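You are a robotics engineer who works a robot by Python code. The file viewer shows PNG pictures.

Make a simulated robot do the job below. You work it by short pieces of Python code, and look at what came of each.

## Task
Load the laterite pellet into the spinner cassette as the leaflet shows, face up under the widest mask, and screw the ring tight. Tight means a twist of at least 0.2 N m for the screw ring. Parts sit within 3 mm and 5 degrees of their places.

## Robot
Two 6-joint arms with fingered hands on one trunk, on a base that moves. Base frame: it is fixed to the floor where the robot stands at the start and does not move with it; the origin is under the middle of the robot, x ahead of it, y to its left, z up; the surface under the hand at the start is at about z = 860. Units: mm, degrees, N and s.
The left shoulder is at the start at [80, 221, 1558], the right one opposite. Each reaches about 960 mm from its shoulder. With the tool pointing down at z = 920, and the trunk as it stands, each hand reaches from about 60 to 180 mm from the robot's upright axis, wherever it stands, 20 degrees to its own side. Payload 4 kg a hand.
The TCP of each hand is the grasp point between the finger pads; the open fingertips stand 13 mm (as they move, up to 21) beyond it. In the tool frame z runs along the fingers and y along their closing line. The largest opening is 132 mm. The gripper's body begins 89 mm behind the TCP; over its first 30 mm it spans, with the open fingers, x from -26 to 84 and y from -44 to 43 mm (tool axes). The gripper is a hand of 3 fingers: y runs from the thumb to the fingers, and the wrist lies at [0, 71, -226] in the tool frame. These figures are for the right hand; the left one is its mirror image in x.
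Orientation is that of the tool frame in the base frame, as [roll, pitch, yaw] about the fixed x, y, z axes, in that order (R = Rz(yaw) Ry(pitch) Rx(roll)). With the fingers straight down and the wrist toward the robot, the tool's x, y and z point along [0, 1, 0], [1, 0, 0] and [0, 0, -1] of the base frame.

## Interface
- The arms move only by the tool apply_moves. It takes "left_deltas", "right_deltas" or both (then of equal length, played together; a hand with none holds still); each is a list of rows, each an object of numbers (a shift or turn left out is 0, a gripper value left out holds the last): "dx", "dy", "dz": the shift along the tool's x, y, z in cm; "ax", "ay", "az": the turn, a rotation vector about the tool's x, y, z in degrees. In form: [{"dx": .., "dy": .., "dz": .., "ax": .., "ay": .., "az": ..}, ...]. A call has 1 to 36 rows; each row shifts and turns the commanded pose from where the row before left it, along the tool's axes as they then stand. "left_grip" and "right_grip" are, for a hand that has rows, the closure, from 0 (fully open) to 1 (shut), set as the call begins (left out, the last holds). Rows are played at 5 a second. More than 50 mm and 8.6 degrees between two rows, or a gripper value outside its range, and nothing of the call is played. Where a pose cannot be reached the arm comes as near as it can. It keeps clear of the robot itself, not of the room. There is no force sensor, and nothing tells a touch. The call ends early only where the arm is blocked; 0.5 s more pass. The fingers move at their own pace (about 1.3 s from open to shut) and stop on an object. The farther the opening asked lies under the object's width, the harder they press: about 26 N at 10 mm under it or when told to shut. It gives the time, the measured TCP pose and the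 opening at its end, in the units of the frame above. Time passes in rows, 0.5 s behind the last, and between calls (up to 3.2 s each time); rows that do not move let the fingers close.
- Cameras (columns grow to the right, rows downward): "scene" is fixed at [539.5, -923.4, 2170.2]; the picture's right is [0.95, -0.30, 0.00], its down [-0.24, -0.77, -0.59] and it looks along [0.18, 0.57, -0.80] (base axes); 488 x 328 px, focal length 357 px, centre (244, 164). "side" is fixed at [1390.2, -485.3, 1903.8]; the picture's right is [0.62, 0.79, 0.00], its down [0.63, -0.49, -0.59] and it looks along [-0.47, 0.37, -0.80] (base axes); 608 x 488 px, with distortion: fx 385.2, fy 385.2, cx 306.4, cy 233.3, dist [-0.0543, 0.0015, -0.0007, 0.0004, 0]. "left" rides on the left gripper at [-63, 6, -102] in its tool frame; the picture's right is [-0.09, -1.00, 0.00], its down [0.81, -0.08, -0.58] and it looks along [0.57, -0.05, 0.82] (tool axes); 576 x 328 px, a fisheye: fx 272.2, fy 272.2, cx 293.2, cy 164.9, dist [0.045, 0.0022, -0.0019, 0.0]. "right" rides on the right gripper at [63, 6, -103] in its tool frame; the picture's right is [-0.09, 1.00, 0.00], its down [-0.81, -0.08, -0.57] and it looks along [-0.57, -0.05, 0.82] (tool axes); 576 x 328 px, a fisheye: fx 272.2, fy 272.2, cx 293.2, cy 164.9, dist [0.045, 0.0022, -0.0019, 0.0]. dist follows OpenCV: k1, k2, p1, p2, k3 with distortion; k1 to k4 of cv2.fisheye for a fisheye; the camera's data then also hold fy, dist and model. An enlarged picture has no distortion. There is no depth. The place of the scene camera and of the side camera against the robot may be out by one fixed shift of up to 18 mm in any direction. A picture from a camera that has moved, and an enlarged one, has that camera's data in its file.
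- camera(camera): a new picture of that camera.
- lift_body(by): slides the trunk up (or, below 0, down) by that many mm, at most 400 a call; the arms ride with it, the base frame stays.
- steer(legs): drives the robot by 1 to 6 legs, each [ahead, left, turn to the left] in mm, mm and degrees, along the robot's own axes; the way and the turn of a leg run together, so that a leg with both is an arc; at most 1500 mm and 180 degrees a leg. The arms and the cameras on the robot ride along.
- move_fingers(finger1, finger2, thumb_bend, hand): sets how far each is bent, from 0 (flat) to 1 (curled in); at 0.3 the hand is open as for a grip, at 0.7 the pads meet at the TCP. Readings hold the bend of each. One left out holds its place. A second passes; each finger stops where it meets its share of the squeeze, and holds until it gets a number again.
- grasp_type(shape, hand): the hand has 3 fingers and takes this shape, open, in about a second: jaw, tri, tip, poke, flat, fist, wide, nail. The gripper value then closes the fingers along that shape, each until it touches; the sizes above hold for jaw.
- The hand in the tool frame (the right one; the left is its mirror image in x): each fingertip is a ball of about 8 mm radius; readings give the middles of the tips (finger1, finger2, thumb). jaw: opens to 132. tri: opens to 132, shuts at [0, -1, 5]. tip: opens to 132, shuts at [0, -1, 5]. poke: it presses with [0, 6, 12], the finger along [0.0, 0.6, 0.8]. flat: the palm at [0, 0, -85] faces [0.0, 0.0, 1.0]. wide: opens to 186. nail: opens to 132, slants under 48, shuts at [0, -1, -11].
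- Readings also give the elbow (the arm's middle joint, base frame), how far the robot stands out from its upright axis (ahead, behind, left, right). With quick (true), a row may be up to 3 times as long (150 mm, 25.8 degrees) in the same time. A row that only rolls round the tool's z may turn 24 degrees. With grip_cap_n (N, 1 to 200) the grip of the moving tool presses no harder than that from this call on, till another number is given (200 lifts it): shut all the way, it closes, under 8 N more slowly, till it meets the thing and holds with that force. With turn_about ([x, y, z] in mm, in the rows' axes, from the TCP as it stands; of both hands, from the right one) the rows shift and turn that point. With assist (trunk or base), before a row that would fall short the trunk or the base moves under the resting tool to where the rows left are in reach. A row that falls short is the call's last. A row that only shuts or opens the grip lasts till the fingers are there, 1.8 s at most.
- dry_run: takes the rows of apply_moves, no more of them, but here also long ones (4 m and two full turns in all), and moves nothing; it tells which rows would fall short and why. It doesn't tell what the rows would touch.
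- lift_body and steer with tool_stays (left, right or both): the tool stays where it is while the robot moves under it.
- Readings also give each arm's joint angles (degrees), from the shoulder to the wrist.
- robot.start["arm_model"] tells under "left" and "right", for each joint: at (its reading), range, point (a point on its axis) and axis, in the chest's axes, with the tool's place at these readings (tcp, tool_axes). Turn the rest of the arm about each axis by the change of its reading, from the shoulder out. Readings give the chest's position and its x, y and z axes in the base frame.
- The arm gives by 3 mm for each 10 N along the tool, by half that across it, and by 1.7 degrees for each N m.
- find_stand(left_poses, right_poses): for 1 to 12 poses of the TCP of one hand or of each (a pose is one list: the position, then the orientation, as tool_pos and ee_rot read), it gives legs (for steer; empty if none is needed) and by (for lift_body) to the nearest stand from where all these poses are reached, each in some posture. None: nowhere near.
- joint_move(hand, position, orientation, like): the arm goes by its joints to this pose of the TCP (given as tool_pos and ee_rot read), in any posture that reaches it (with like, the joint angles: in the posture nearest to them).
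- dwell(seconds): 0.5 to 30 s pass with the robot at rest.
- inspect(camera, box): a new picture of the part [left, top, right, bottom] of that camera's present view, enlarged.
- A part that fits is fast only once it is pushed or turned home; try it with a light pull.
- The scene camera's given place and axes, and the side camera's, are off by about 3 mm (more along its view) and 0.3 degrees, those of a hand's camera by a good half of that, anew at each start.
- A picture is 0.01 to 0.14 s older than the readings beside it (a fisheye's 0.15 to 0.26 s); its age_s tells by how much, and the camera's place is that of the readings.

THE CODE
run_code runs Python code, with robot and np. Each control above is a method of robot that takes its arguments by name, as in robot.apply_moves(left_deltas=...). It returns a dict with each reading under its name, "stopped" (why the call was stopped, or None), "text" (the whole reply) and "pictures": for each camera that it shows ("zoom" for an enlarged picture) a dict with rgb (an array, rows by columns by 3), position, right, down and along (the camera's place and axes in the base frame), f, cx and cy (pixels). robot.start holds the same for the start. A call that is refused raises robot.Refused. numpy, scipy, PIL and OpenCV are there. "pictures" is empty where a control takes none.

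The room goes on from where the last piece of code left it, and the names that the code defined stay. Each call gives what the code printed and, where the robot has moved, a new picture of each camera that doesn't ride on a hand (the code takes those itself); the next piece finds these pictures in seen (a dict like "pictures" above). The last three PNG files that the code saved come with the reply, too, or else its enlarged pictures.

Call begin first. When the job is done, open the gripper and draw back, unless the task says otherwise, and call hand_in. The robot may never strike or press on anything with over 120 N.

Request:
begin()

```text
The code runs in /workdir/runs/start0.
time: 0.0
left_tool_pos: [620.6, 43.5, 985.9]
left_ee_rot: [-180.0, 0.0, 90.1]
left_finger_gap: 132.2
left_shape: jaw
left_bend: [0.3, 0.3, 0.3]
left_fingertips: [[-11.5, 74.6, 4.9], [12.0, 74.4, 4.9], [0.2, -74.8, 3.9]]
left_joint angles: [-16.3, 52.8, 0.0, 17.9, 10.9, -109.1, 16.2]
left_elbow: [390.8, 132.4, 1363.9]
right_tool_pos: [600.3, -220.9, 942.3]
right_ee_rot: [-179.9, 0.0, 90.0]
right_finger_gap: 131.8
right_shape: jaw
right_bend: [0.3, 0.3, 0.3]
right_fingertips: [[12.0, 74.2, 4.6], [-12.6, 73.8, 5.4], [-0.8, -75.2, 5.1]]
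right_joint angles: [0.0, 38.7, 0.0, 37.4, 0.0, -116.0, 0.0]
right_elbow: [341.7, -219.5, 1290.6]
trunk travel left (down, up): [-811.0, 29.0]
robot x, y, heading: [1.2, -2.3, -0.1]
stands out: [753.0, 290.0, 309.0, 293.0]
chest position: [6.0, -0.5, 1558.4]
chest axes: [[1.0, 0.0, -0.0037], [0.0, 1.0, 0.0005], [0.0037, -0.0005, 1.0]]
at 0 s; pictures: scene, side
```

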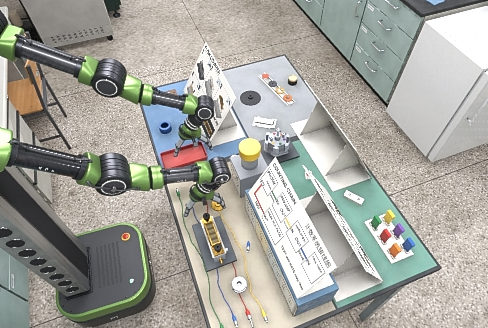

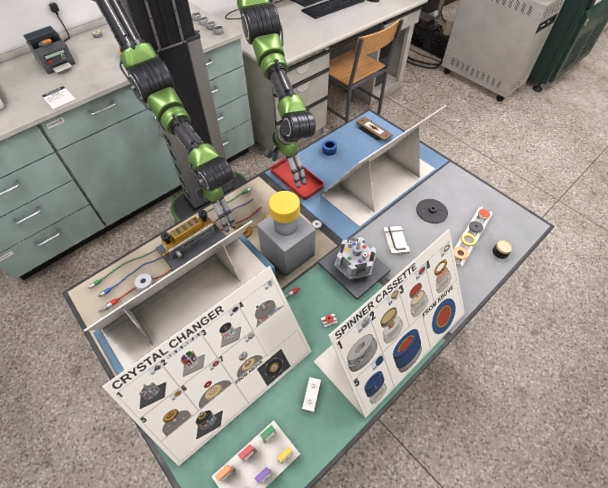

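```python
r=robot.inspect(camera="side", box=[320,220,480,420])
print(r['text'])
r=robot.inspect(camera="side", box=[400,180,540,290])
r=robot.inspect(camera="side", box=[260,100,420,220])
print(robot.start.keys())
```

```text
2.37 times; it has an f, cx and cy of its own
dict_keys(['stopped', 'text', 'time', 'left_tool_pos', 'left_ee_rot', 'left_finger_gap', 'left_shape', 'left_bend', 'left_fingertips', 'left_joint angles', 'left_elbow', 'right_tool_pos', 'right_ee_rot', 'right_finger_gap', 'right_shape', 'right_bend', 'right_fingertips', 'right_joint angles', 'right_elbow', 'trunk travel left (down, up)', 'robot x, y, heading', 'stands out', 'chest position', 'chest axes', 'pictures', 'arm_model'])
at 0 s; pictures: 002_zoom.png, 003_zoom.png, 004_zoom.png
```

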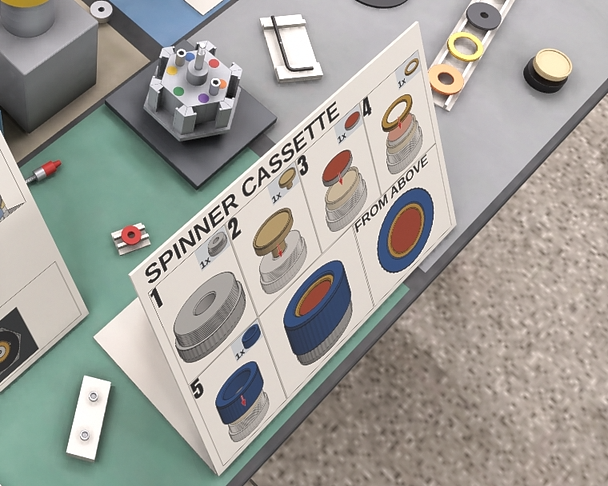

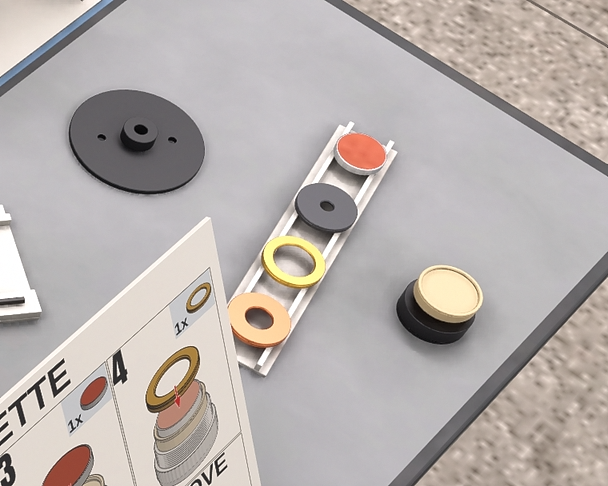

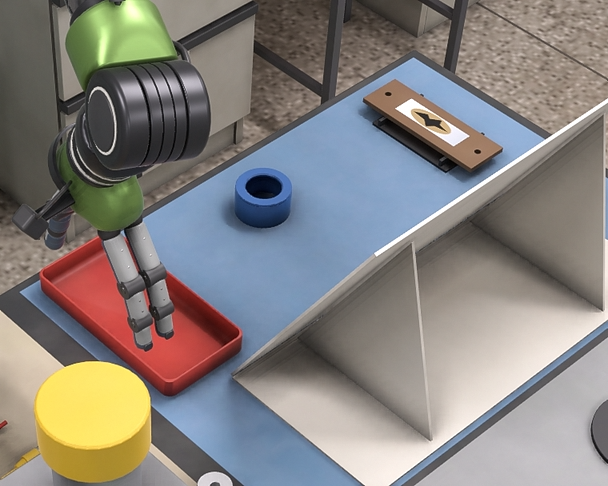

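```python
r=robot.inspect(camera="side", box=[325,265,415,355])
r=robot.inspect(camera="side", box=[390,225,475,315])
r=robot.inspect(camera="side", box=[345,300,465,415])
```

```text
at 0 s; pictures: 005_zoom.png, 006_zoom.png, 007_zoom.png
```

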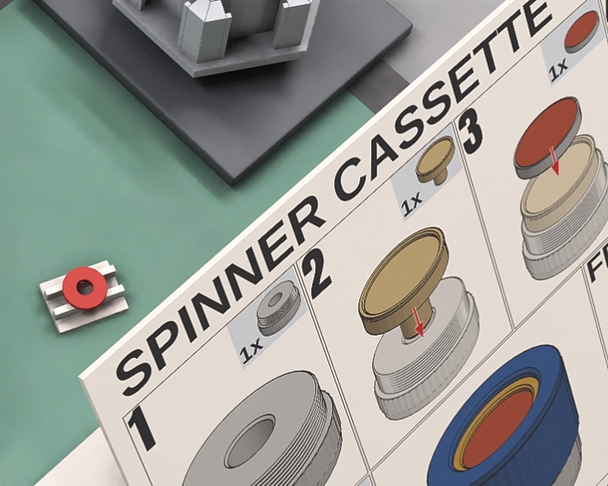

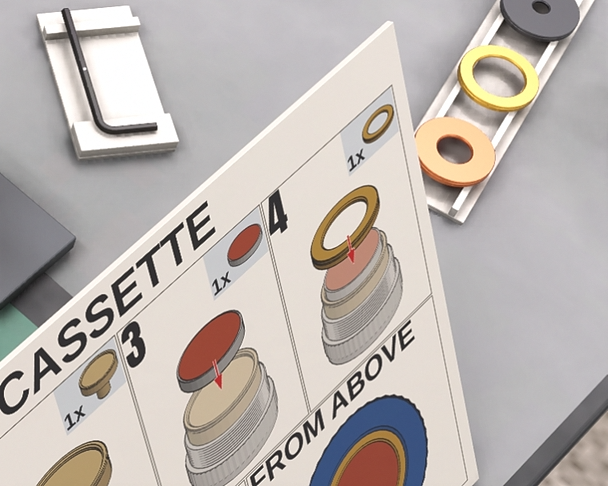

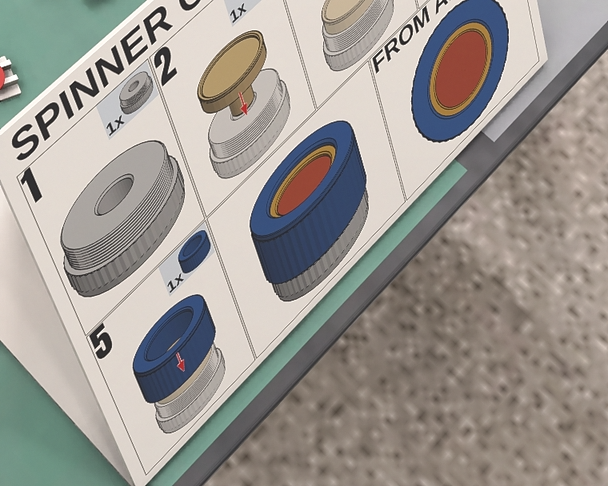

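```python
r=robot.inspect(camera="scene", box=[130,35,330,175])
r=robot.inspect(camera="scene", box=[220,50,320,130])
r=robot.inspect(camera="scene", box=[150,120,450,328])
```

```text
at 0 s; pictures: 008_zoom.png, 009_zoom.png, 010_zoom.png
```

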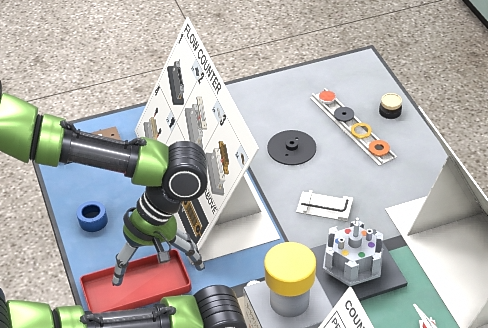

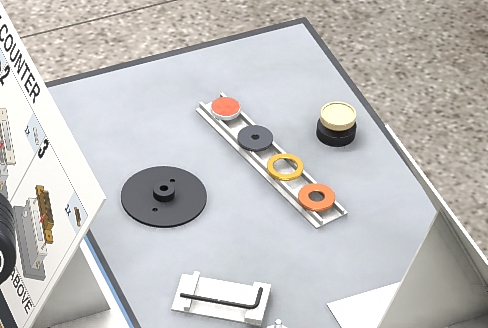

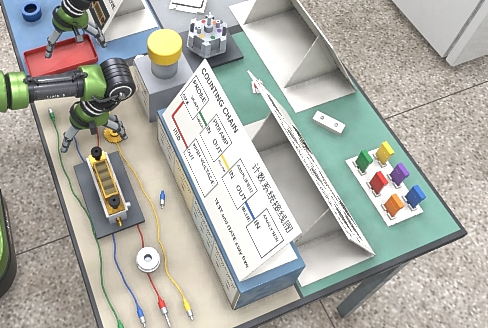

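```python
r=robot.inspect(camera="side", box=[100,245,190,315])
r=robot.inspect(camera="side", box=[280,195,360,255])
r=robot.inspect(camera="side", box=[465,215,545,280])
```

```text
at 0 s; pictures: 011_zoom.png, 012_zoom.png, 013_zoom.png
```

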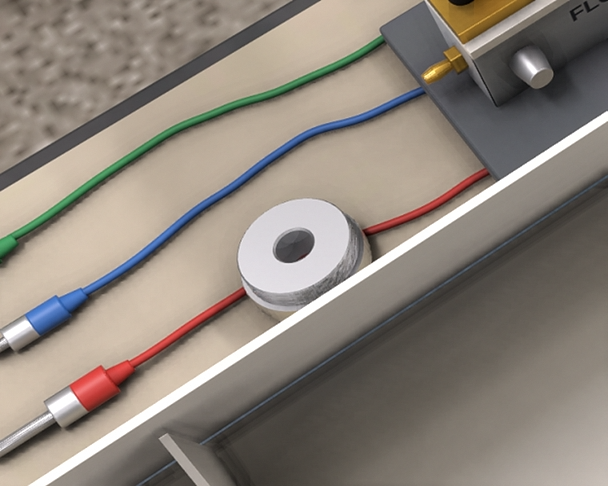

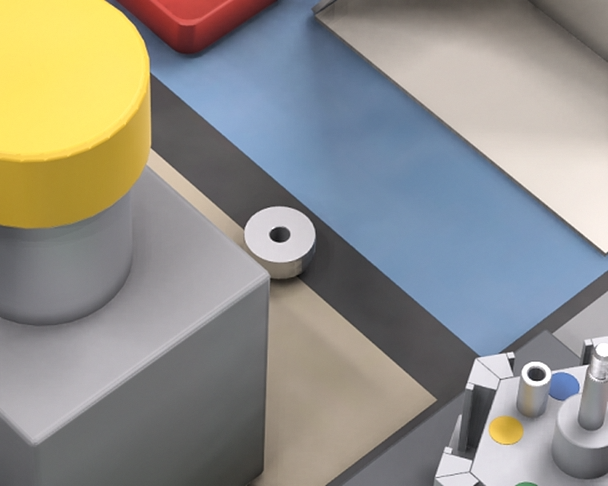

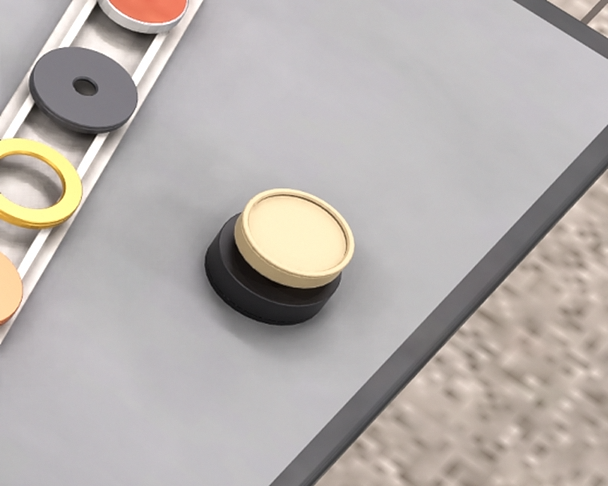

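```python
r=robot.inspect(camera="scene", box=[205,255,285,310])
from PIL import Image
for c in ['left','right']:
    r=robot.camera(camera=c)
    Image.fromarray(r['pictures'][c]['rgb']).resize((1152,656),Image.LANCZOS).save(c+'.png')
    print({k:v for k,v in r['pictures'][c].items() if k!='rgb'})
r=robot.inspect(camera="scene", box=[205,255,285,310]); Image.fromarray(r['pictures']['zoom']['rgb']).save('z.png')
print(robot.start['arm_model'])
```

```text
{'position': array([ 625.9,  -18.8, 1087.8]), 'right': array([-0.9957, -0.0924,  0.0014]), 'down': array([-0.0748,  0.8146,  0.5752]), 'along': array([-0.0542,  0.5726, -0.818 ]), 'f': 272.2, 'cx': 293.2, 'cy': 164.9, 'fy': 272.2, 'dist': array([ 0.045 ,  0.0022, -0.0019,  0.    ]), 'model': 'fisheye', 'age_s': 0.208}
{'position': array([ 606.6, -159. , 1043.1]), 'right': array([ 0.9958, -0.0912, -0.0021]), 'down': array([-0.0736, -0.8148,  0.575 ]), 'along': array([-0.0541, -0.5724, -0.8182]), 'f': 272.2, 'cx': 293.2, 'cy': 164.9, 'fy': 272.2, 'dist': array([ 0.045 ,  0.0022, -0.0019,  0.    ]), 'model': 'fisheye', 'age_s': 0.202}
{'left': {'at': [-16.26, 52.84, 0.0, 17.87, 10.93, -109.12, 16.24], 'range': [[-107.0, 107.0], [-66.0, 124.0], [0.0, 0.0], [2.0, 147.0], [-164.0, 164.0], [-115.0, 115.0], [-172.0, 172.0]], 'point': [[73.8, 221.7, 103.9], [74.2, 221.6, 0.3], [160.5, 196.5, -67.3], [383.8, 131.4, -194.7], [471.2, 106.0, -266.4], [682.2, 44.5, -342.4], [637.6, 44.5, -396.3]], 'axis': [[-0.0037, 0.0005, 1.0], [-0.28, -0.96, -0.0005], [0.0, 0.0, 0.0], [-0.28, -0.96, -0.0005], [-0.9073, 0.2645, 0.3268], [-0.2155, -0.96, 0.1787], [0.6382, 0.0001, 0.7698]], 'slides': [False, False, False, False, False, False, False], 'tcp': [612.9, 44.4, -568.4], 'tool_axes': [[0.0002, 1.0, -0.0003], [1.0, -0.0002, 0.0059], [0.0059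, -0.0003, -1.0]]}, 'right': {'at': [0.0, 38.71, 0.0, 37.42, 0.0, -115.99, 0.0], 'range': [[-107.0, 107.0], [-66.0, 124.0], [0.0, 0.0], [2.0, 147.0], [-164.0, 164.0], [-115.0, 115.0], [-172.0, 172.0]], 'point': [[73.8, -220.0, 104.1], [74.2, -220.0, 0.5], [144.9, -220.1, -87.0], [339.3, -220.2, -267.4], [436.7, -220.2, -330.1], [662.7, -220.2, -385.0], [618.0, -220.2, -438.9]], 'axis': [[0.0037, -0.0005, -1.0], [0.0, -1.0, 0.0005], [0.0, 0.0, 0.0], [0.0, -1.0, 0.0005], [0.9717, -0.0001, -0.2361], [0.0, -1.0, 0.0005], [-0.638, -0.0004, -0.77]], 'slides': [False, False, False, False, False, False, False], 'tcp': [593.4, -220.3, -611.0], 'tool_axes': [[0.0, 1.0, -0.0006], [1.0, 0.0, 0.0062], [0.0062, -0.0006, -1.0]]}}
at 0 s; pictures: left.png, right.png, z.png
```

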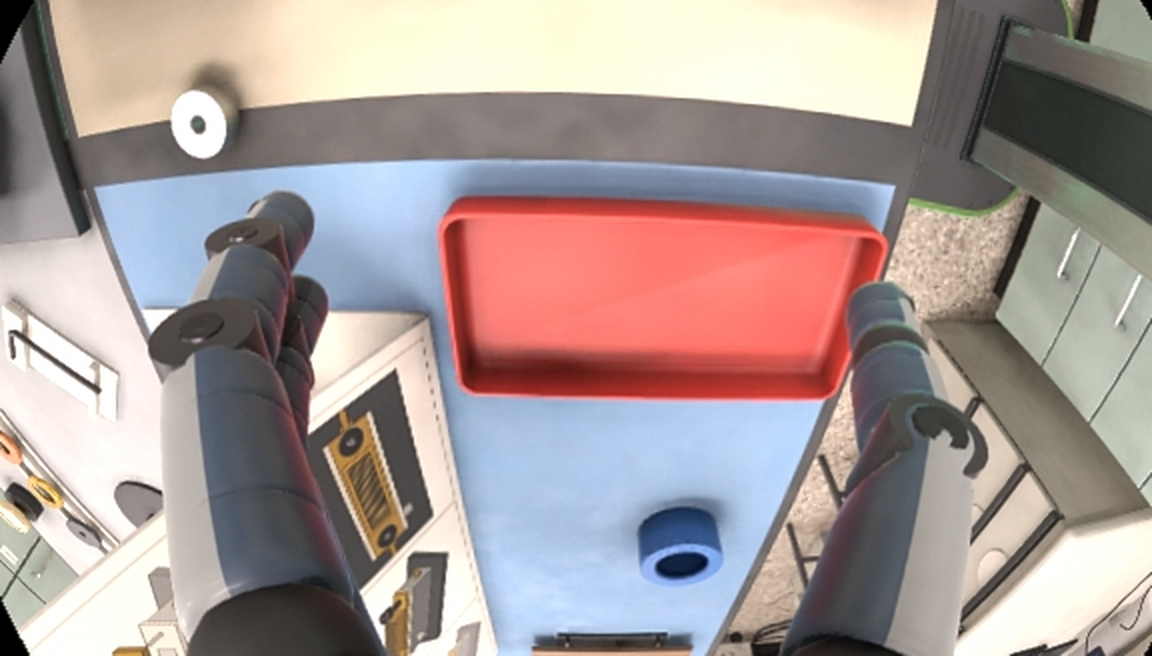

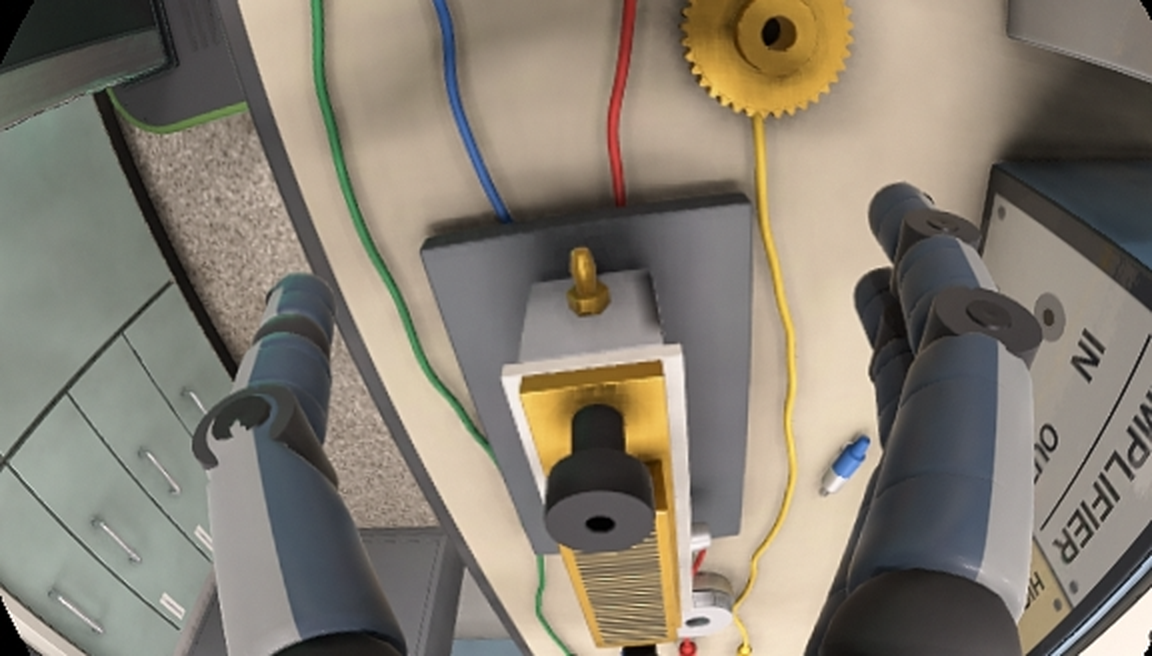

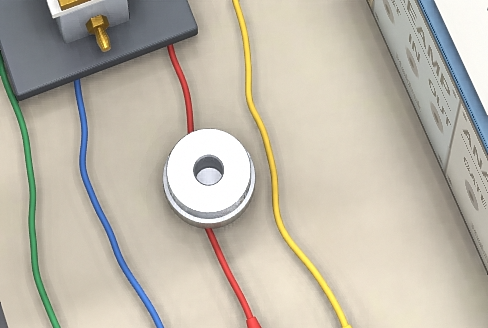

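```python
import numpy as np, cv2
from PIL import Image, ImageDraw
from scipy.spatial.transform import Rotation as Rot
np.set_printoptions(precision=2,suppress=True,linewidth=150)
def camR(p): return np.stack([p['right'],p['down'],p['along']],1)
def ray(p,u,v):
    K=np.array([[p['f'],0,p['cx']],[0,p.get('fy',p['f']),p['cy']],[0,0,1.]])
    pt=np.array([[[u,v]]],float)
    if p.get('model')=='fisheye':
        x=(u-p['cx'])/p['f']; y=(v-p['cy'])/p.get('fy',p['f'])
        td=np.hypot(x,y); th=td; k=p['dist']
        for i in range(20):
            f=th*(1+k[0]*th**2+k[1]*th**4+k[2]*th**6+k[3]*th**8)-td
            th-=f/(1+3*k[0]*th**2+5*k[1]*th**4+7*k[2]*th**6+9*k[3]*th**8)
        d=np.array([x/max(td,1e-9)*np.sin(th),y/max(td,1e-9)*np.sin(th),np.cos(th)])
    elif p.get('dist') is not None:
        n=cv2.undistortPoints(pt,K,np.array(p['dist'],float))[0,0]; d=np.array([n[0],n[1],1])
    else:
        d=np.array([(u-p['cx'])/p['f'],(v-p['cy'])/p.get('fy',p['f']),1])
    d=camR(p)@d
    return np.array(p['position'],float),d/np.linalg.norm(d)
def proj(p,X):
    X=np.atleast_2d(np.array(X,float))
    c=np.linalg.solve(camR(p),(X-np.array(p['position'])).T).T
    fy=p.get('fy',p['f'])
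    if p.get('model')=='fisheye':
        r=np.hypot(c[:,0],c[:,1]); th=np.arctan2(r,c[:,2]); k=p['dist']
        td=th*(1+k[0]*th**2+k[1]*th**4+k[2]*th**6+k[3]*th**8)
        return np.stack([p['cx']+p['f']*td*c[:,0]/np.maximum(r,1e-9),p['cy']+fy*td*c[:,1]/np.maximum(r,1e-9)],1)
    x=c[:,0]/c[:,2]; y=c[:,1]/c[:,2]
    if p.get('dist') is not None:
        k1,k2,p1,p2,k3=p['dist']; r2=x*x+y*y; s=1+k1*r2+k2*r2**2+k3*r2**3
        x,y=x*s+2*p1*x*y+p2*(r2+2*x*x), y*s+p1*(r2+2*y*y)+2*p2*x*y
    return np.stack([p['cx']+p['f']*x,p['cy']+fy*y],1)
def onz(p,u,v,z):
    o,d=ray(p,u,v); return o+d*(z-o[2])/d[2]
def tri(*obs):
    A=np.zeros((3,3));b=np.zeros(3);rs=[]
    for p,u,v in obs:
        o,d=ray(p,u,v); M=np.eye(3)-np.outer(d,d); A+=M;b+=M@o; rs.append((o,M))
    X=np.linalg.solve(A,b)
    return X,np.array([np.linalg.norm(M@(X-o)) for o,M in rs])
S=robot.start['pictures']['scene']; D=robot.start['pictures']['side']
print({k:v for k,v in S.items() if k!='rgb'},{k:v for k,v in D.items() if k!='rgb'})
def zoom(cam,box):
    return robot.inspect(camera=cam,box=box)['pictures']['zoom']
z1=zoom('scene',[205,255,285,310]); z2=zoom('side',[100,245,190,315])
print('body top',tri((z1,208,170),(z2,294,245)))
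z3=zoom('scene',[220,50,320,130]); z4=zoom('side',[400,180,540,290])
for n,a,b in [('pellet',(226,106),(360,151)),('dark',(255,137),(327,206)),('yellow',(285,166),(293,260)),('orange',(316,195),(259,319)),('plunger',(337,114),(449,291)),('disc',(164,188),(140,130))]:
    print(n,tri((z3,*a),(z4,*b)))
z5=zoom('scene',[130,35,330,175]); z6=zoom('side',[260,100,420,220])
print('ring',tri((z5,91,212),(z6,263,186)))
for n,a,b in [('corner far-left',(283,54),(553,227)),('near right',None,(64,291)),('near left',None,(369,108)),('far right',(440,267),None)]:
    print(n, onz(S,*a,860) if a else '', onz(D,*b,860) if b else '')
```

```text
{'position': array([ 539.5, -923.4, 2170.2]), 'right': array([ 0.95, -0.3 ,  0.  ]), 'down': array([-0.24, -0.77, -0.59]), 'along': array([ 0.18,  0.57, -0.8 ]), 'f': 356.8, 'cx': 244.0, 'cy': 164.0, 'age_s': 0.025} {'position': array([1390.2, -485.3, 1903.8]), 'right': array([0.62, 0.79, 0.  ]), 'down': array([ 0.63, -0.49, -0.59]), 'along': array([-0.47,  0.37, -0.8 ]), 'f': 385.2, 'cx': 306.4, 'cy': 233.3, 'fy': 385.2, 'dist': array([-0.05,  0.  , -0.  ,  0.  ,  0.  ]), 'model': 'radial', 'age_s': 0.039}
body top (array([ 646.06, -525.41,  903.18]), array([1.24, 1.24]))
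pellet (array([1112.16,  497.44,  903.66]), array([0.66, 0.66]))
dark (array([1129.61,  434.33,  899.13]), array([0.11, 0.11]))
yellow (array([1146.41,  370.05,  900.14]), array([0.03, 0.03]))
orange (array([1164.53,  307.95,  899.41]), array([0.95, 0.95]))
plunger (array([1238.96,  425.95,  915.4 ]), array([0.6, 0.6]))
disc (array([987.36, 379.41, 898.53]), array([0.22, 0.22]))
ring (array([528.71, 299.61, 909.42]), array([1.53, 1.53]))
corner far-left [1296.21  701.7   860.  ] [1289.96  683.94  860.  ]
near right  [ 495.28 -740.7   860.  ]
near left  [404.71 638.71 860.  ]
far right [1389.61 -682.36  860.  ]
at 0 s; pictures: 021_zoom.png, 022_zoom.png, 023_zoom.png
```

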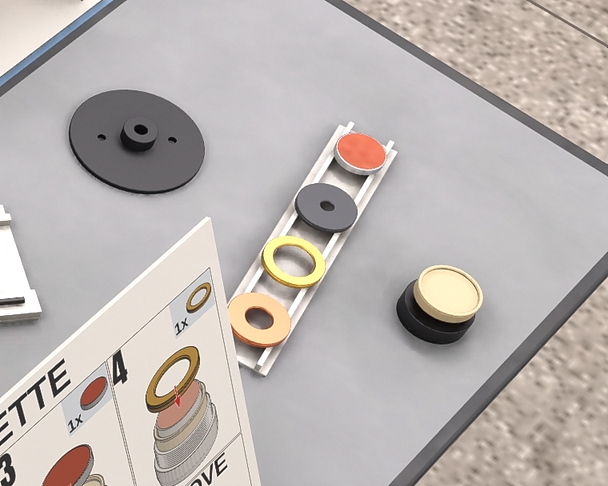

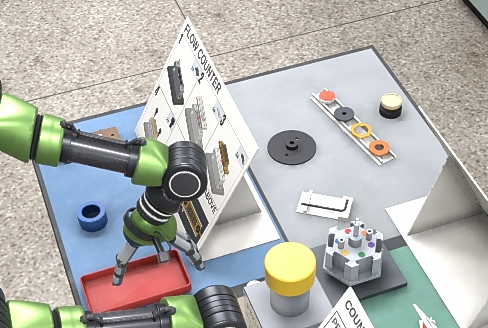

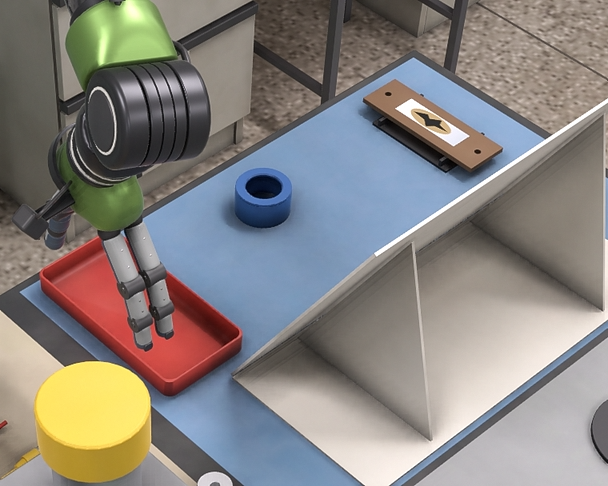

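```python
def ortho(p,z,xr,yr,res):
    # image: up = +x, left = +y
    xs=np.arange(xr[1],xr[0],-res); ys=np.arange(yr[1],yr[0],-res)
    X,Y=np.meshgrid(xs,ys,indexing='ij')
    P=np.stack([X.ravel(),Y.ravel(),np.full(X.size,z)],1)
    uv=proj(p,P).astype(np.float32)
    c=(P-p['position'])@p['along']
    uv[c<1]=-10
    return cv2.remap(p['rgb'],uv[:,0].reshape(X.shape),uv[:,1].reshape(X.shape),cv2.INTER_CUBIC)
def grid(im,xr,yr,res,step):
    I=Image.fromarray(im); d=ImageDraw.Draw(I)
    for x in np.arange(np.ceil(xr[0]/step)*step,xr[1],step):
        r=(xr[1]-x)/res; d.line([(0,r),(I.width,r)],fill=(255,0,255),width=1); d.text((2,r),str(int(x)),fill=(255,0,0))
    for y in np.arange(np.ceil(yr[0]/step)*step,yr[1],step):
        c=(yr[1]-y)/res; d.line([(c,0),(c,I.height)],fill=(255,0,255),width=1); d.text((c+2,2),str(int(y)),fill=(255,0,0))
    return I
xr=(300,1500);yr=(-850,850)
grid(ortho(D,877,xr,yr,1.5),xr,yr,1.5,200).save('a.png')
xr=(-1200,3000);yr=(-1800,2600)
grid(ortho(S,0,xr,yr,5),xr,yr,5,500).save('b.png')
grid(ortho(D,0,xr,yr,5),xr,yr,5,500).save('c.png')
```

```text
at 0 s; pictures: a.png, b.png, c.png
```

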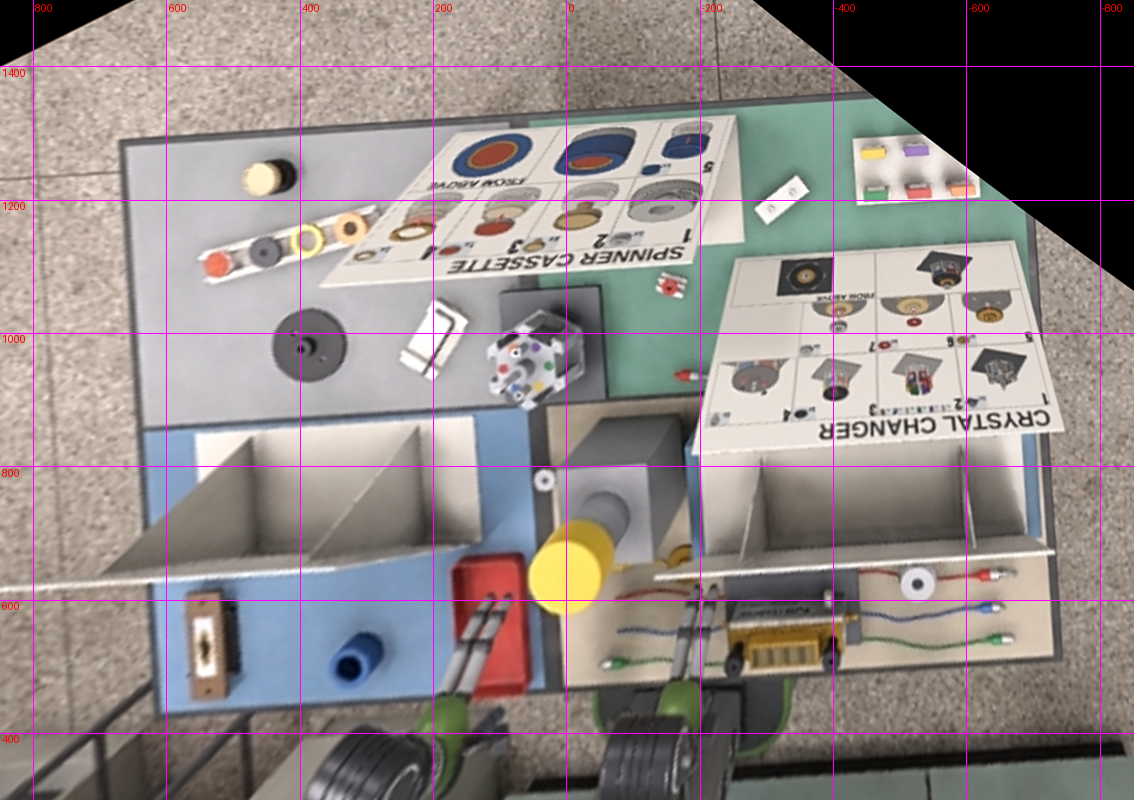

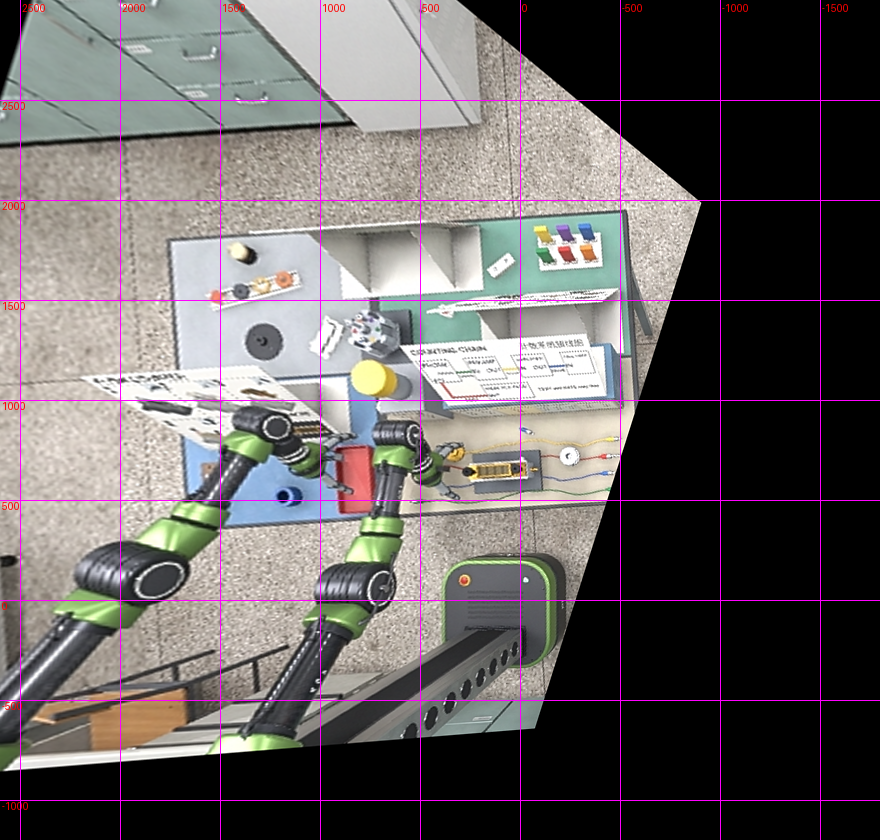

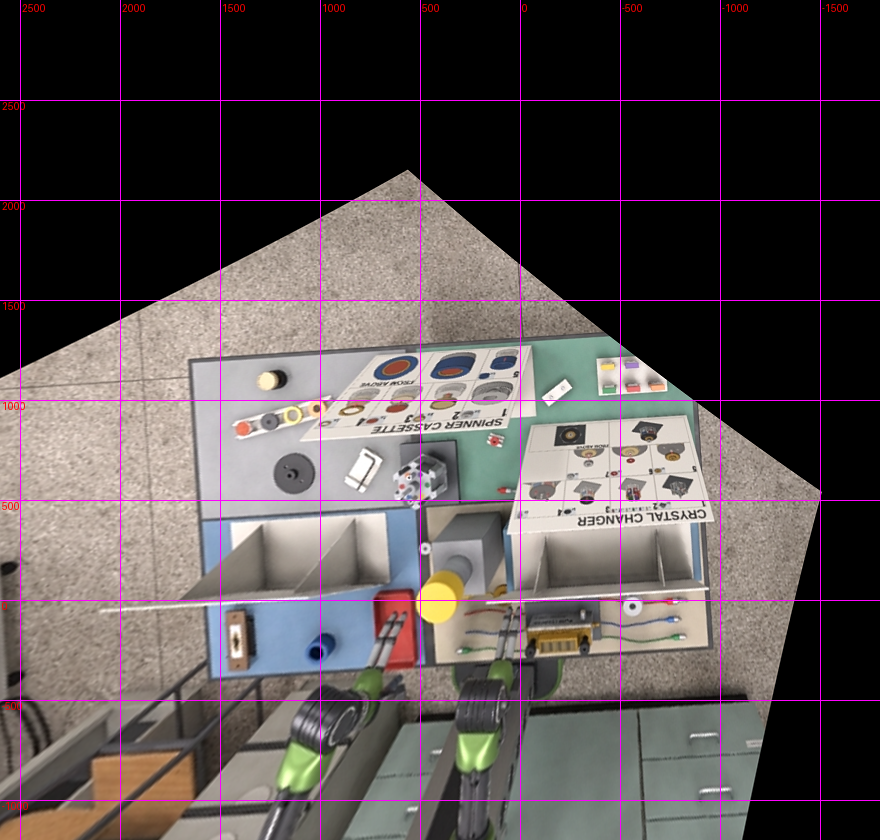

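```python
print('flow TL',tri((z5,187,17),(D,446,105)))
print('flow TR',tri((z5,258,148),(z6,377,252)))
print('count TL',tri((S,275,157),(D,241,235)))
print('count TR',tri((S,336,268),(D,86,331)))
print('spinner TR',tri((S,304,81),(D,449,229)))
print('yellow cap',tri((S,249,147),(D,284,201)))
AM=robot.start['arm_model']
def Rm(rpy): return Rot.from_euler('xyz',rpy,degrees=True).as_matrix()
def rpy(R): return Rot.from_matrix(R).as_euler('xyz',degrees=True)
def fk_chest(h,q,pts=False):
    m=AM[h]; R=np.eye(3); t=np.zeros(3); P=[]
    for i in range(7):
        a=np.array(m['axis'][i]); p=np.array(m['point'][i])
        P.append(R@p+t)
        if np.linalg.norm(a)<.5: continue
        Ri=Rot.from_rotvec(a/np.linalg.norm(a)*np.radians(q[i]-m['at'][i])).as_matrix()
        t=R@(p-Ri@p)+t; R=R@Ri
    out=(R@np.array(m['tcp'])+t, R@np.array(m['tool_axes']).T)
    return out+(np.array(P),) if pts else out
st=robot.start
def chest(st): return np.array(st['chest position']),np.array(st['chest axes']).T
for h in ['left','right']:
    p,R=fk_chest(h,st[h+'_joint angles']); c,C=chest(st)
    print(h,c+C@p,rpy(C@R),st[h+'_tool_pos'])
from scipy.optimize import least_squares
IDX=[0,1,3,4,5,6]
def ik(h,pos,R,ch,q0=None):
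    c,C=ch; pc=C.T@(np.array(pos)-c); Rc=C.T@R
    rg=np.array(AM[h]['range'])[IDX]
    def f(x):
        q=np.zeros(7); q[IDX]=x; p,Rr=fk_chest(h,q)
        return np.r_[p-pc,Rot.from_matrix(Rc.T@Rr).as_rotvec()*300]
    x0=np.clip(np.array(q0 if q0 is not None else AM[h]['at'])[IDX],rg[:,0]+.1,rg[:,1]-.1)
    s=least_squares(f,x0,bounds=(rg[:,0],rg[:,1]),max_nfev=60)
    q=np.zeros(7); q[IDX]=s.x
    return q,np.linalg.norm(s.fun)
def down(yaw): return Rm([180,0,yaw])
q=st['right_joint angles']
for yaw in range(90,-280,-30):
    q,e=ik('right',[550,-220,950],down(yaw),chest(st),q); print(yaw,q,round(e,1))
q=st['right_joint angles']
for yaw in range(90,460,30):
    q,e=ik('right',[550,-220,950],down(yaw),chest(st),q); print(yaw,q,round(e,1))
```

```text
flow TL (array([ 813.51,  551.9 , 1140.59]), array([0.82, 0.82]))
flow TR (array([ 840.05,  136.81, 1141.43]), array([0.78, 0.78]))
count TL (array([ 872.87, -262.46, 1192.06]), array([21.54, 21.54]))
count TR (array([ 895.1 , -654.87, 1187.75]), array([1.93, 1.93]))
spinner TR (array([1153.79,  152.91, 1138.19]), array([0.15, 0.15]))
yellow cap (array([ 815.  , -113.72, 1124.18]), array([1.65, 1.65]))
left [616.59  43.9  987.45] [179.86  -0.01  89.91] [620.6, 43.5, 985.9]
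right [ 596.87 -220.49  944.93] [179.9    0.01  90.  ] [600.3, -220.9, 942.3]
90 [  -0.05   36.52    0.     37.02    0.04 -115.      0.05] 37.5
60 [   3.32   28.78    0.     51.58   18.86 -115.     30.17] 28.8
30 [   6.85   20.64    0.     68.1    33.6  -111.63   59.38] 0.0
0 [  8.5   14.76   0.    76.56  39.78 -96.46  84.32] 0.0
-30 [  7.95   8.83   0.    84.45  37.42 -78.64 109.29] 0.0
-60 [  4.87   4.34   0.    90.01  24.57 -62.11 139.83] 0.0
-90 [  3.08   2.44   0.    91.85   6.63 -54.24 172.  ] 23.4
-120 [ 14.77  -1.4    0.    90.93  16.44 -45.92 172.  ] 144.4
-150 [ 24.36  -8.92   0.    85.32  34.03 -24.62 172.  ] 251.5
-180 [ -8.62  14.78   0.    76.53 140.23  96.55  95.78] 0.0
-210 [ -6.97  20.66   0.    68.08 146.45 111.69 120.73] 0.0
-240 [ -3.43  28.83   0.    51.49 161.22 115.   149.96] 29.0
-270 [ -1.64  32.8    0.    43.09 164.   115.   172.  ] 97.7
90 [  -0.05   36.52    0.     37.02    0.04 -115.      0.05] 37.5
120 [  -3.42   28.84    0.     51.47  -18.78 -115.    -30.05] 29.0
150 [  -6.96   20.67    0.     68.07  -33.55 -111.69  -59.28] 0.0
180 [ -8.61  14.79   0.    76.53 -39.77 -96.55 -84.23] 0.0
210 [  -8.08    8.86    0.     84.43  -37.45  -78.73 -109.19] 0.0
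240 [  -5.01    4.35    0.     89.99  -24.65  -62.17 -139.69] 0.0
270 [  -3.16    2.45    0.     91.85   -6.61  -54.26 -172.  ] 22.9
300 [ -14.84   -1.37    0.     90.93  -16.4   -45.97 -172.  ] 143.9
330 [ -24.46   -8.89    0.     85.37  -33.94  -24.74 -172.  ] 251.1
360 [   8.49   14.75    0.     76.59 -140.22   96.47  -95.66] 0.0
390 [   6.85   20.63    0.     68.13 -146.4   111.64 -120.6 ] 0.0
420 [   3.31   28.77    0.     51.6  -161.13  115.   -149.81] 28.9
450 [   1.54   32.82    0.     43.06 -164.    115.   -172.  ] 97.2
at 0 s; pictures: none, as the robot has not moved
```

```python
ST={'s':robot.start}
def upd(r):
    if 'left_tool_pos' in r: ST['s']=r
    if r.get('stopped'): print('STOPPED:',r['stopped'])
    return r
def pose(h): s=ST['s']; return np.array(s[h+'_tool_pos'],float),Rm(s[h+'_ee_rot'])
def rows_between(p0,R0,p1,R1,step=30,astep=6,n=None):
    rv=Rot.from_matrix(R0.T@R1).as_rotvec()
    if n is None: n=int(max(1,np.ceil(np.linalg.norm(p1-p0)/step),np.ceil(np.degrees(np.linalg.norm(rv))/astep)))
    rows=[];R=R0.copy()
    for i in range(n):
        d=R.T@(p1-p0)/n/10; a=np.degrees(rv)/n
        rows.append(dict(dx=float(d[0]),dy=float(d[1]),dz=float(d[2]),ax=float(a[0]),ay=float(a[1]),az=float(a[2])))
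        R=R@Rot.from_rotvec(rv/n).as_matrix()
    return rows
def play(h,rows,grip=None,**kw):
    r=None
    for i in range(0,len(rows),36):
        a={h+'_deltas':rows[i:i+36]}
        if grip is not None: a[h+'_grip']=grip
        r=upd(robot.apply_moves(**a,**kw))
        if r.get('stopped'): break
    return r
def show(h):
    s=ST['s']; print(h,'pos',np.array(s[h+'_tool_pos']),'rot',np.array(s[h+'_ee_rot']),'gap',s[h+'_finger_gap'],'q',np.array(s[h+'_joint angles']),'t',s['time'])
def goto(h,p=None,R=None,step=30,astep=6,grip=None,quiet=False,**kw):
    p0,R0=pose(h)
    p=p0 if p is None else np.array(p,float); R=R0 if R is None else R
    r=play(h,rows_between(p0,R0,p,R,step,astep),grip,**kw)
    if not quiet: show(h)
    return r
def shift(h,d,step=30,grip=None,quiet=False,**kw):
    p0,R0=pose(h)
    r=play(h,rows_between(p0,R0,p0+np.array(d,float),R0,step),grip,**kw)
    if not quiet: show(h)
    return r
def cam(c,save=None,sc=2):
    p=robot.camera(camera=c)['pictures'][c]
    if save: Image.fromarray(p['rgb']).resize((p['rgb'].shape[1]*sc,p['rgb'].shape[0]*sc),Image.LANCZOS).save(save)
    return p
def savez(p,name): Image.fromarray(p['rgb']).save(name)
r=shift('right',[0,0,120]); print(r['text'])
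r=shift('left',[0,0,70])
ch=chest(ST['s'])
for yaw in range(-120,271,30):
    a=ik('right',[640,-525,880],down(yaw),ch,[28,30,0,50,-30 if yaw>90 else 30,-90,np.clip(90-yaw,-170,170)]); b=ik('left',[529,300,880],down(yaw),ch,[10,20,0,70,-30 if yaw<90 else 30,-90,np.clip(yaw-90,-170,170)])
    print(yaw,a[0],round(a[1],1),'|',b[0],round(b[1],1))
```

```text
right pos [ 600.4 -220.9  942.7] rot [-179.9   -0.1   90. ] gap 131.8 q [   0.    38.8    0.    37.4    0.  -116.1    0. ] t 0.6
time: 0.6
left_tool_pos: [620.5, 43.3, 985.6]
left_ee_rot: [-179.9, -0.1, 90.1]
left_finger_gap: 132.2
left_shape: jaw
left_bend: [0.3, 0.3, 0.3]
left_fingertips: [[-11.5, 74.6, 4.9], [12.0, 74.4, 4.9], [0.2, -74.8, 3.9]]
left_joint angles: [-16.3, 53.6, 0.0, 16.2, 10.9, -108.3, 16.1]
left_elbow: [391.3, 132.8, 1366.2]
right_tool_pos: [600.4, -220.9, 942.7]
right_ee_rot: [-179.9, -0.1, 90.0]
right_finger_gap: 131.8
right_shape: jaw
right_bend: [0.3, 0.3, 0.3]
right_fingertips: [[12.0, 74.2, 4.6], [-12.6, 73.8, 5.4], [-0.8, -75.2, 5.1]]
right_joint angles: [0.0, 38.8, 0.0, 37.4, 0.0, -116.1, 0.0]
right_elbow: [344.7, -219.9, 1289.5]
right hand out of reach, approached as far as the arm can: row 1 (row 1: joint 5 at its end (1 is at the shoulder); short by 30.0 mm and 0.0 degrees)
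right joints allow a turn about the tool's z of: [170.0, -170.0]
trunk travel left (down, up): [-811.0, 29.0]
robot x, y, heading: [1.2, -2.3, -0.1]
stands out: [753.0, 290.0, 309.0, 293.0]
chest position: [6.1, -0.6, 1558.4]
chest axes: [[1.0, 0.0, -0.0038], [0.0, 1.0, 0.0006], [0.0038, -0.0006, 1.0]]
left pos [ 620.8   45.  1001.1] rot [-180.    -0.1   90.1] gap 132.2 q [ -16.2   48.7    0.    28.9   11.5 -115.9   17.7] t 1.4
-120 [ 29.48  50.16   0.     2.     8.44 -11.53 172.  ] 13.1 | [  -7.37   -1.89    0.     75.48  -24.    -28.35 -172.  ] 165.6
-90 [ 31.83  45.84   0.    12.1   44.06 -28.83 114.33] 10.9 | [   3.36    1.25    0.     80.34  -10.27  -40.85 -172.  ] 56.4
-60 [ 34.01  46.78   0.    12.1   49.51 -48.04  85.03] 29.3 | [   6.38    2.69    0.     80.15  -20.57  -47.18 -147.17] 0.0
-30 [ 34.48  48.04   0.    12.1   43.53 -65.37  64.53] 52.7 | [   2.43    6.55    0.     75.5   -37.35  -63.44 -110.82] 0.0
0 [ 33.47  49.27   0.    12.1   32.52 -79.21  44.87] 74.8 | [  1.03  12.52   0.    67.75 -40.48 -81.91 -84.49] 0.0
30 [ 31.37  50.17   0.    12.1   17.87 -88.51  23.77] 90.4 | [  2.08  19.17   0.    58.28 -34.94 -97.33 -60.41] 0.0
60 [ 28.68  50.52   0.    12.1    0.85 -92.03   1.11] 96.4 | [   4.87   25.05    0.     49.2   -22.66 -107.44  -35.22] 0.0
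90 [ 25.97  50.23   0.    12.1  -16.29 -89.13 -21.63] 91.5 | [   8.62   28.4     0.     43.69   -5.96 -111.68   -8.83] 0.0
120 [ 23.79  49.38   0.    12.11 -31.24 -80.35 -42.92] 76.7 | [  12.61   27.67    0.     44.92   11.86 -110.87   17.78] 0.0
150 [ 22.65  48.17   0.    12.11 -42.64 -66.89 -62.66] 55.1 | [  16.12   23.24    0.     52.07   27.42 -104.72   43.89] 0.0
180 [ 22.96  46.9    0.    12.11 -49.23 -49.86 -82.89] 31.5 | [ 18.41  16.92   0.    61.59  37.62 -92.66  68.57] 0.0
210 [  24.98   45.91    0.     12.11  -45.63  -30.67 -110.54] 12.2 | [ 18.69  10.34   0.    70.66  40.53 -75.87  92.84] 0.0
240 [  28.06   47.07    0.      8.75   -6.71  -15.56 -172.  ] 5.4 | [ 16.39   4.93   0.    77.49  33.57 -57.29 121.47] 0.0
270 [  22.88   47.35    0.      2.    -25.83   -4.54 -172.  ] 99.7 | [ 11.75   2.08   0.    80.85  10.84 -44.06 163.12] 0.0
at 1 s; pictures: scene, side
```

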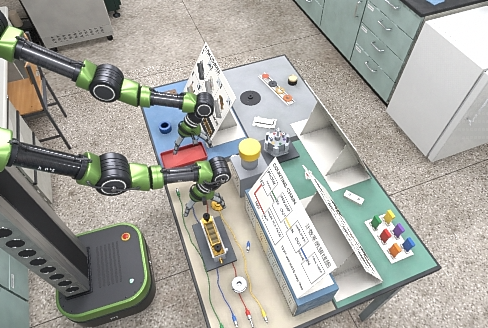

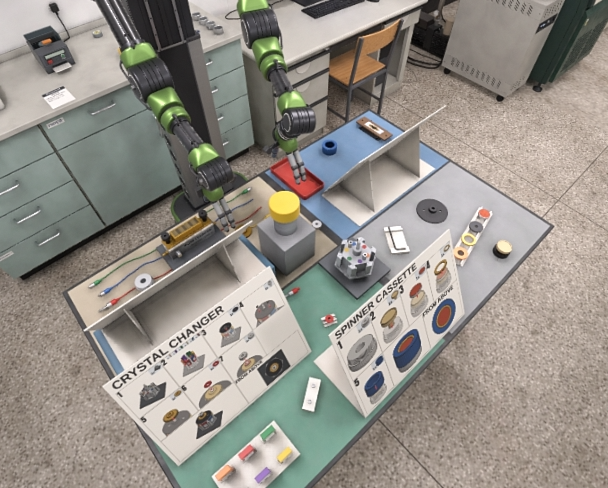

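```python
def check(h,wps,ch=None,q=None,verbose=True):
    ch=ch or chest(ST['s']); q=ST['s'][h+'_joint angles'] if q is None else q
    p0,R0=pose(h)
    for p1,R1 in wps:
        p1=np.array(p1,float); rv=Rot.from_matrix(R0.T@R1).as_rotvec(); n=int(max(2,np.linalg.norm(p1-p0)/40,np.degrees(np.linalg.norm(rv))/12)); em=0
        for i in range(1,n+1):
            q,e=ik(h,p0+(p1-p0)*i/n,R0@Rot.from_rotvec(rv*i/n).as_matrix(),ch,q); em=max(em,e)
        if verbose: print(h,p1,'q',q.round(0),'maxerr',round(em,1))
        p0,R0=p1,R1
    return q
def Ry(a): return Rot.from_euler('y',a,degrees=True).as_matrix()
def Rz(a): return Rot.from_euler('z',a,degrees=True).as_matrix()
def Rx(a): return Rot.from_euler('x',a,degrees=True).as_matrix()
check('right',[([600,-221,1060],Ry(-28)@down(90)),([560,-221,1080],Ry(-20)@down(20)),([540,-260,1080],down(-30))])
check('right',[([600,-221,1060],Ry(-28)@down(90)),([560,-221,1080],Ry(-20)@down(160)),([540,-260,1080],down(190))])
check('left',[([600,45,1060],Ry(-20)@down(90)),([540,120,1060],Ry(-15)@down(160)),([529,300,1020],down(200))])
check('left',[([600,45,1060],Ry(-20)@down(90)),([540,120,1060],Ry(-15)@down(20)),([529,300,1020],down(-10))])
print(tri((S,206,217),(D,166,236)),tri((S,218,247),(D,201,213)))
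a=zoom('side',[150,195,250,275]); b=zoom('scene',[180,185,280,275])
```

```text
right [ 600. -221. 1060.] q [   0.   14.    0.   93.   -0. -115.   -0.] maxerr 36.4
right [ 560. -221. 1080.] q [   9.   10.    0.  104.   40. -111.   70.] maxerr 35.9
right [ 540. -260. 1080.] q [ 13.  11.   0. 103.  39. -99. 118.] maxerr 0.0
right [ 600. -221. 1060.] q [   0.   14.    0.   93.   -0. -115.   -0.] maxerr 36.4
right [ 560. -221. 1080.] q [  -9.   10.    0.  104.  -40. -111.  -70.] maxerr 35.8
right [ 540. -260. 1080.] q [  -4.   13.    0.  101.  -41. -104. -110.] maxerr 0.0
left [ 600.   45. 1060.] q [ -20.   25.    0.   76.    7. -115.   23.] maxerr 43.4
left [ 540.  120. 1060.] q [  -5.    9.    0.  103.   39. -105.   82.] maxerr 37.8
left [ 529.  300. 1020.] q [  19.   11.    0.   93.   41. -100.  100.] maxerr 0.0
left [ 600.   45. 1060.] q [ -20.   25.    0.   76.    7. -115.   23.] maxerr 43.4
left [ 540.  120. 1060.] q [ -21.   12.    0.   97.  -39. -115.  -60.] maxerr 66.5
left [ 529.  300. 1020.] q [   1.    9.    0.   96.  -39.  -94. -108.] maxerr 0.0
(array([ 612.89, -363.56, 1040.09]), array([52.3, 52.3])) (array([ 597.65, -329.66,  954.27]), array([60.17, 60.17]))
at 1 s; pictures: 027_zoom.png, 028_zoom.png
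```

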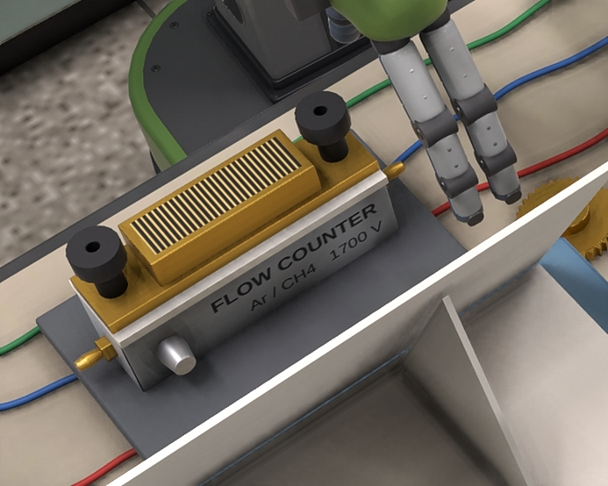

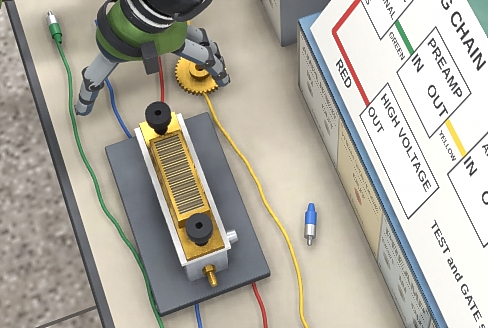

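```python
print('knob1',tri((a,320,110),(b,158,112)),'knob2',tri((a,93,246),(b,199,226)))
print('fingertips side',[ (proj(a,pose('right')[0]+pose('right')[1]@np.array(t))) for t in ST['s']['right_fingertips']])
print('fingertips scene',[ (proj(b,pose('right')[0]+pose('right')[1]@np.array(t))) for t in ST['s']['right_fingertips']])
check('right',[([600,-150,942],down(90)),([600,-150,942],down(130)),([560,-150,1000],down(170)),([520,-150,1080],down(190))])
check('right',[([600,-150,942],down(90)),([600,-150,942],down(50)),([560,-150,1000],down(10)),([520,-150,1080],down(-20))])
check('left',[([620,45,985],down(90)),([620,45,985],down(130)),([560,80,1010],down(170)),([529,300,1020],down(200))])
```

```text
knob1 (array([ 597.5 , -275.37,  988.1 ]), array([0.82, 0.82])) knob2 (array([ 605.08, -406.13,  986.86]), array([1.6, 1.6]))
fingertips side [array([[523.14, 200.47]]), array([[482.63, 224.06]]), array([[360.62,  42.72]])]
fingertips scene [array([[216.11,  61.94]]), array([[221.88,  81.26]]), array([[ 84.06, 108.76]])]
right [ 600. -150.  942.] q [  -7.   42.    0.   30.    5. -112.    7.] maxerr 0.0
right [ 600. -150.  942.] q [ -11.   39.    0.   37.  -19. -111.  -30.] maxerr 0.0
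right [ 560. -150. 1000.] q [ -16.   21.    0.   76.  -39. -112.  -74.] maxerr 0.0
right [ 520. -150. 1080.] q [ -18.   13.    0.  101.  -44. -113. -100.] maxerr 0.0
right [ 600. -150.  942.] q [  -7.   42.    0.   30.    5. -112.    7.] maxerr 0.0
right [ 600. -150.  942.] q [  -2.   35.    0.   43.   27. -108.   44.] maxerr 0.0
right [ 560. -150. 1000.] q [  -0.   17.    0.   81.   41. -103.   88.] maxerr 0.0
right [ 520. -150. 1080.] q [ -1.   8.   0. 107.  37. -97. 122.] maxerr 0.0
left [620.  45. 985.] q [ -16.   55.    0.   12.   11. -106.   15.] maxerr 2.9
left [620.  45. 985.] q [-12.  59.   0.   2.  31. -90.  45.] maxerr 13.9
left [ 560.   80. 1010.] q [ -8.  58.   0.   2.  42. -80.  73.] maxerr 101.7
left [ 529.  300. 1020.] q [ 20.  57.   0.   2.  43. -81.  75.] maxerr 139.0
at 1 s; pictures: none, as the robot has not moved
```

```python
check('left',[([600,45,995],down(115)),([570,45,1000],down(150)),([530,80,1020],down(180)),([529,300,1020],down(200))])
goto('right',[600,-150,942],down(90))
goto('right',[600,-150,942],down(50))
goto('right',[560,-150,1000],down(10))
goto('right',[520,-200,1080],down(-20))
```

```text
left [600.  45. 995.] q [ -14.   39.    0.   45.   27. -115.   44.] maxerr 2.1
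left [ 570.   45. 1000.] q [ -12.   25.    0.   70.   39. -105.   79.] maxerr 0.0
left [ 530.   80. 1020.] q [ -9.  12.   0.  92.  40. -95. 106.] maxerr 0.0
left [ 529.  300. 1020.] q [  19.   11.    0.   93.   41. -100.  100.] maxerr 0.0
right pos [ 594.4 -152.9  940.8] rot [-179.9    0.    90. ] gap 131.8 q [  -6.7   38.7    0.    36.9    4.8 -115.3    7.2] t 3.2
right pos [ 603.2 -148.   944.5] rot [179.9   0.2  50.1] gap 131.8 q [  -2.9   34.7    0.    44.8   27.3 -108.8   44.9] t 5.0
right pos [ 559.8 -152.2  998. ] rot [-179.9    0.2   10.1] gap 131.8 q [   0.    16.9    0.    82.1   40.6 -103.4   88.1] t 7.7
right pos [ 521.1 -198.7 1080. ] rot [-179.6   -0.2  -20.1] gap 131.8 q [   6.     8.     0.   107.8   39.6 -100.7  116.9] t 9.4
at 9 s; pictures: scene, side
```

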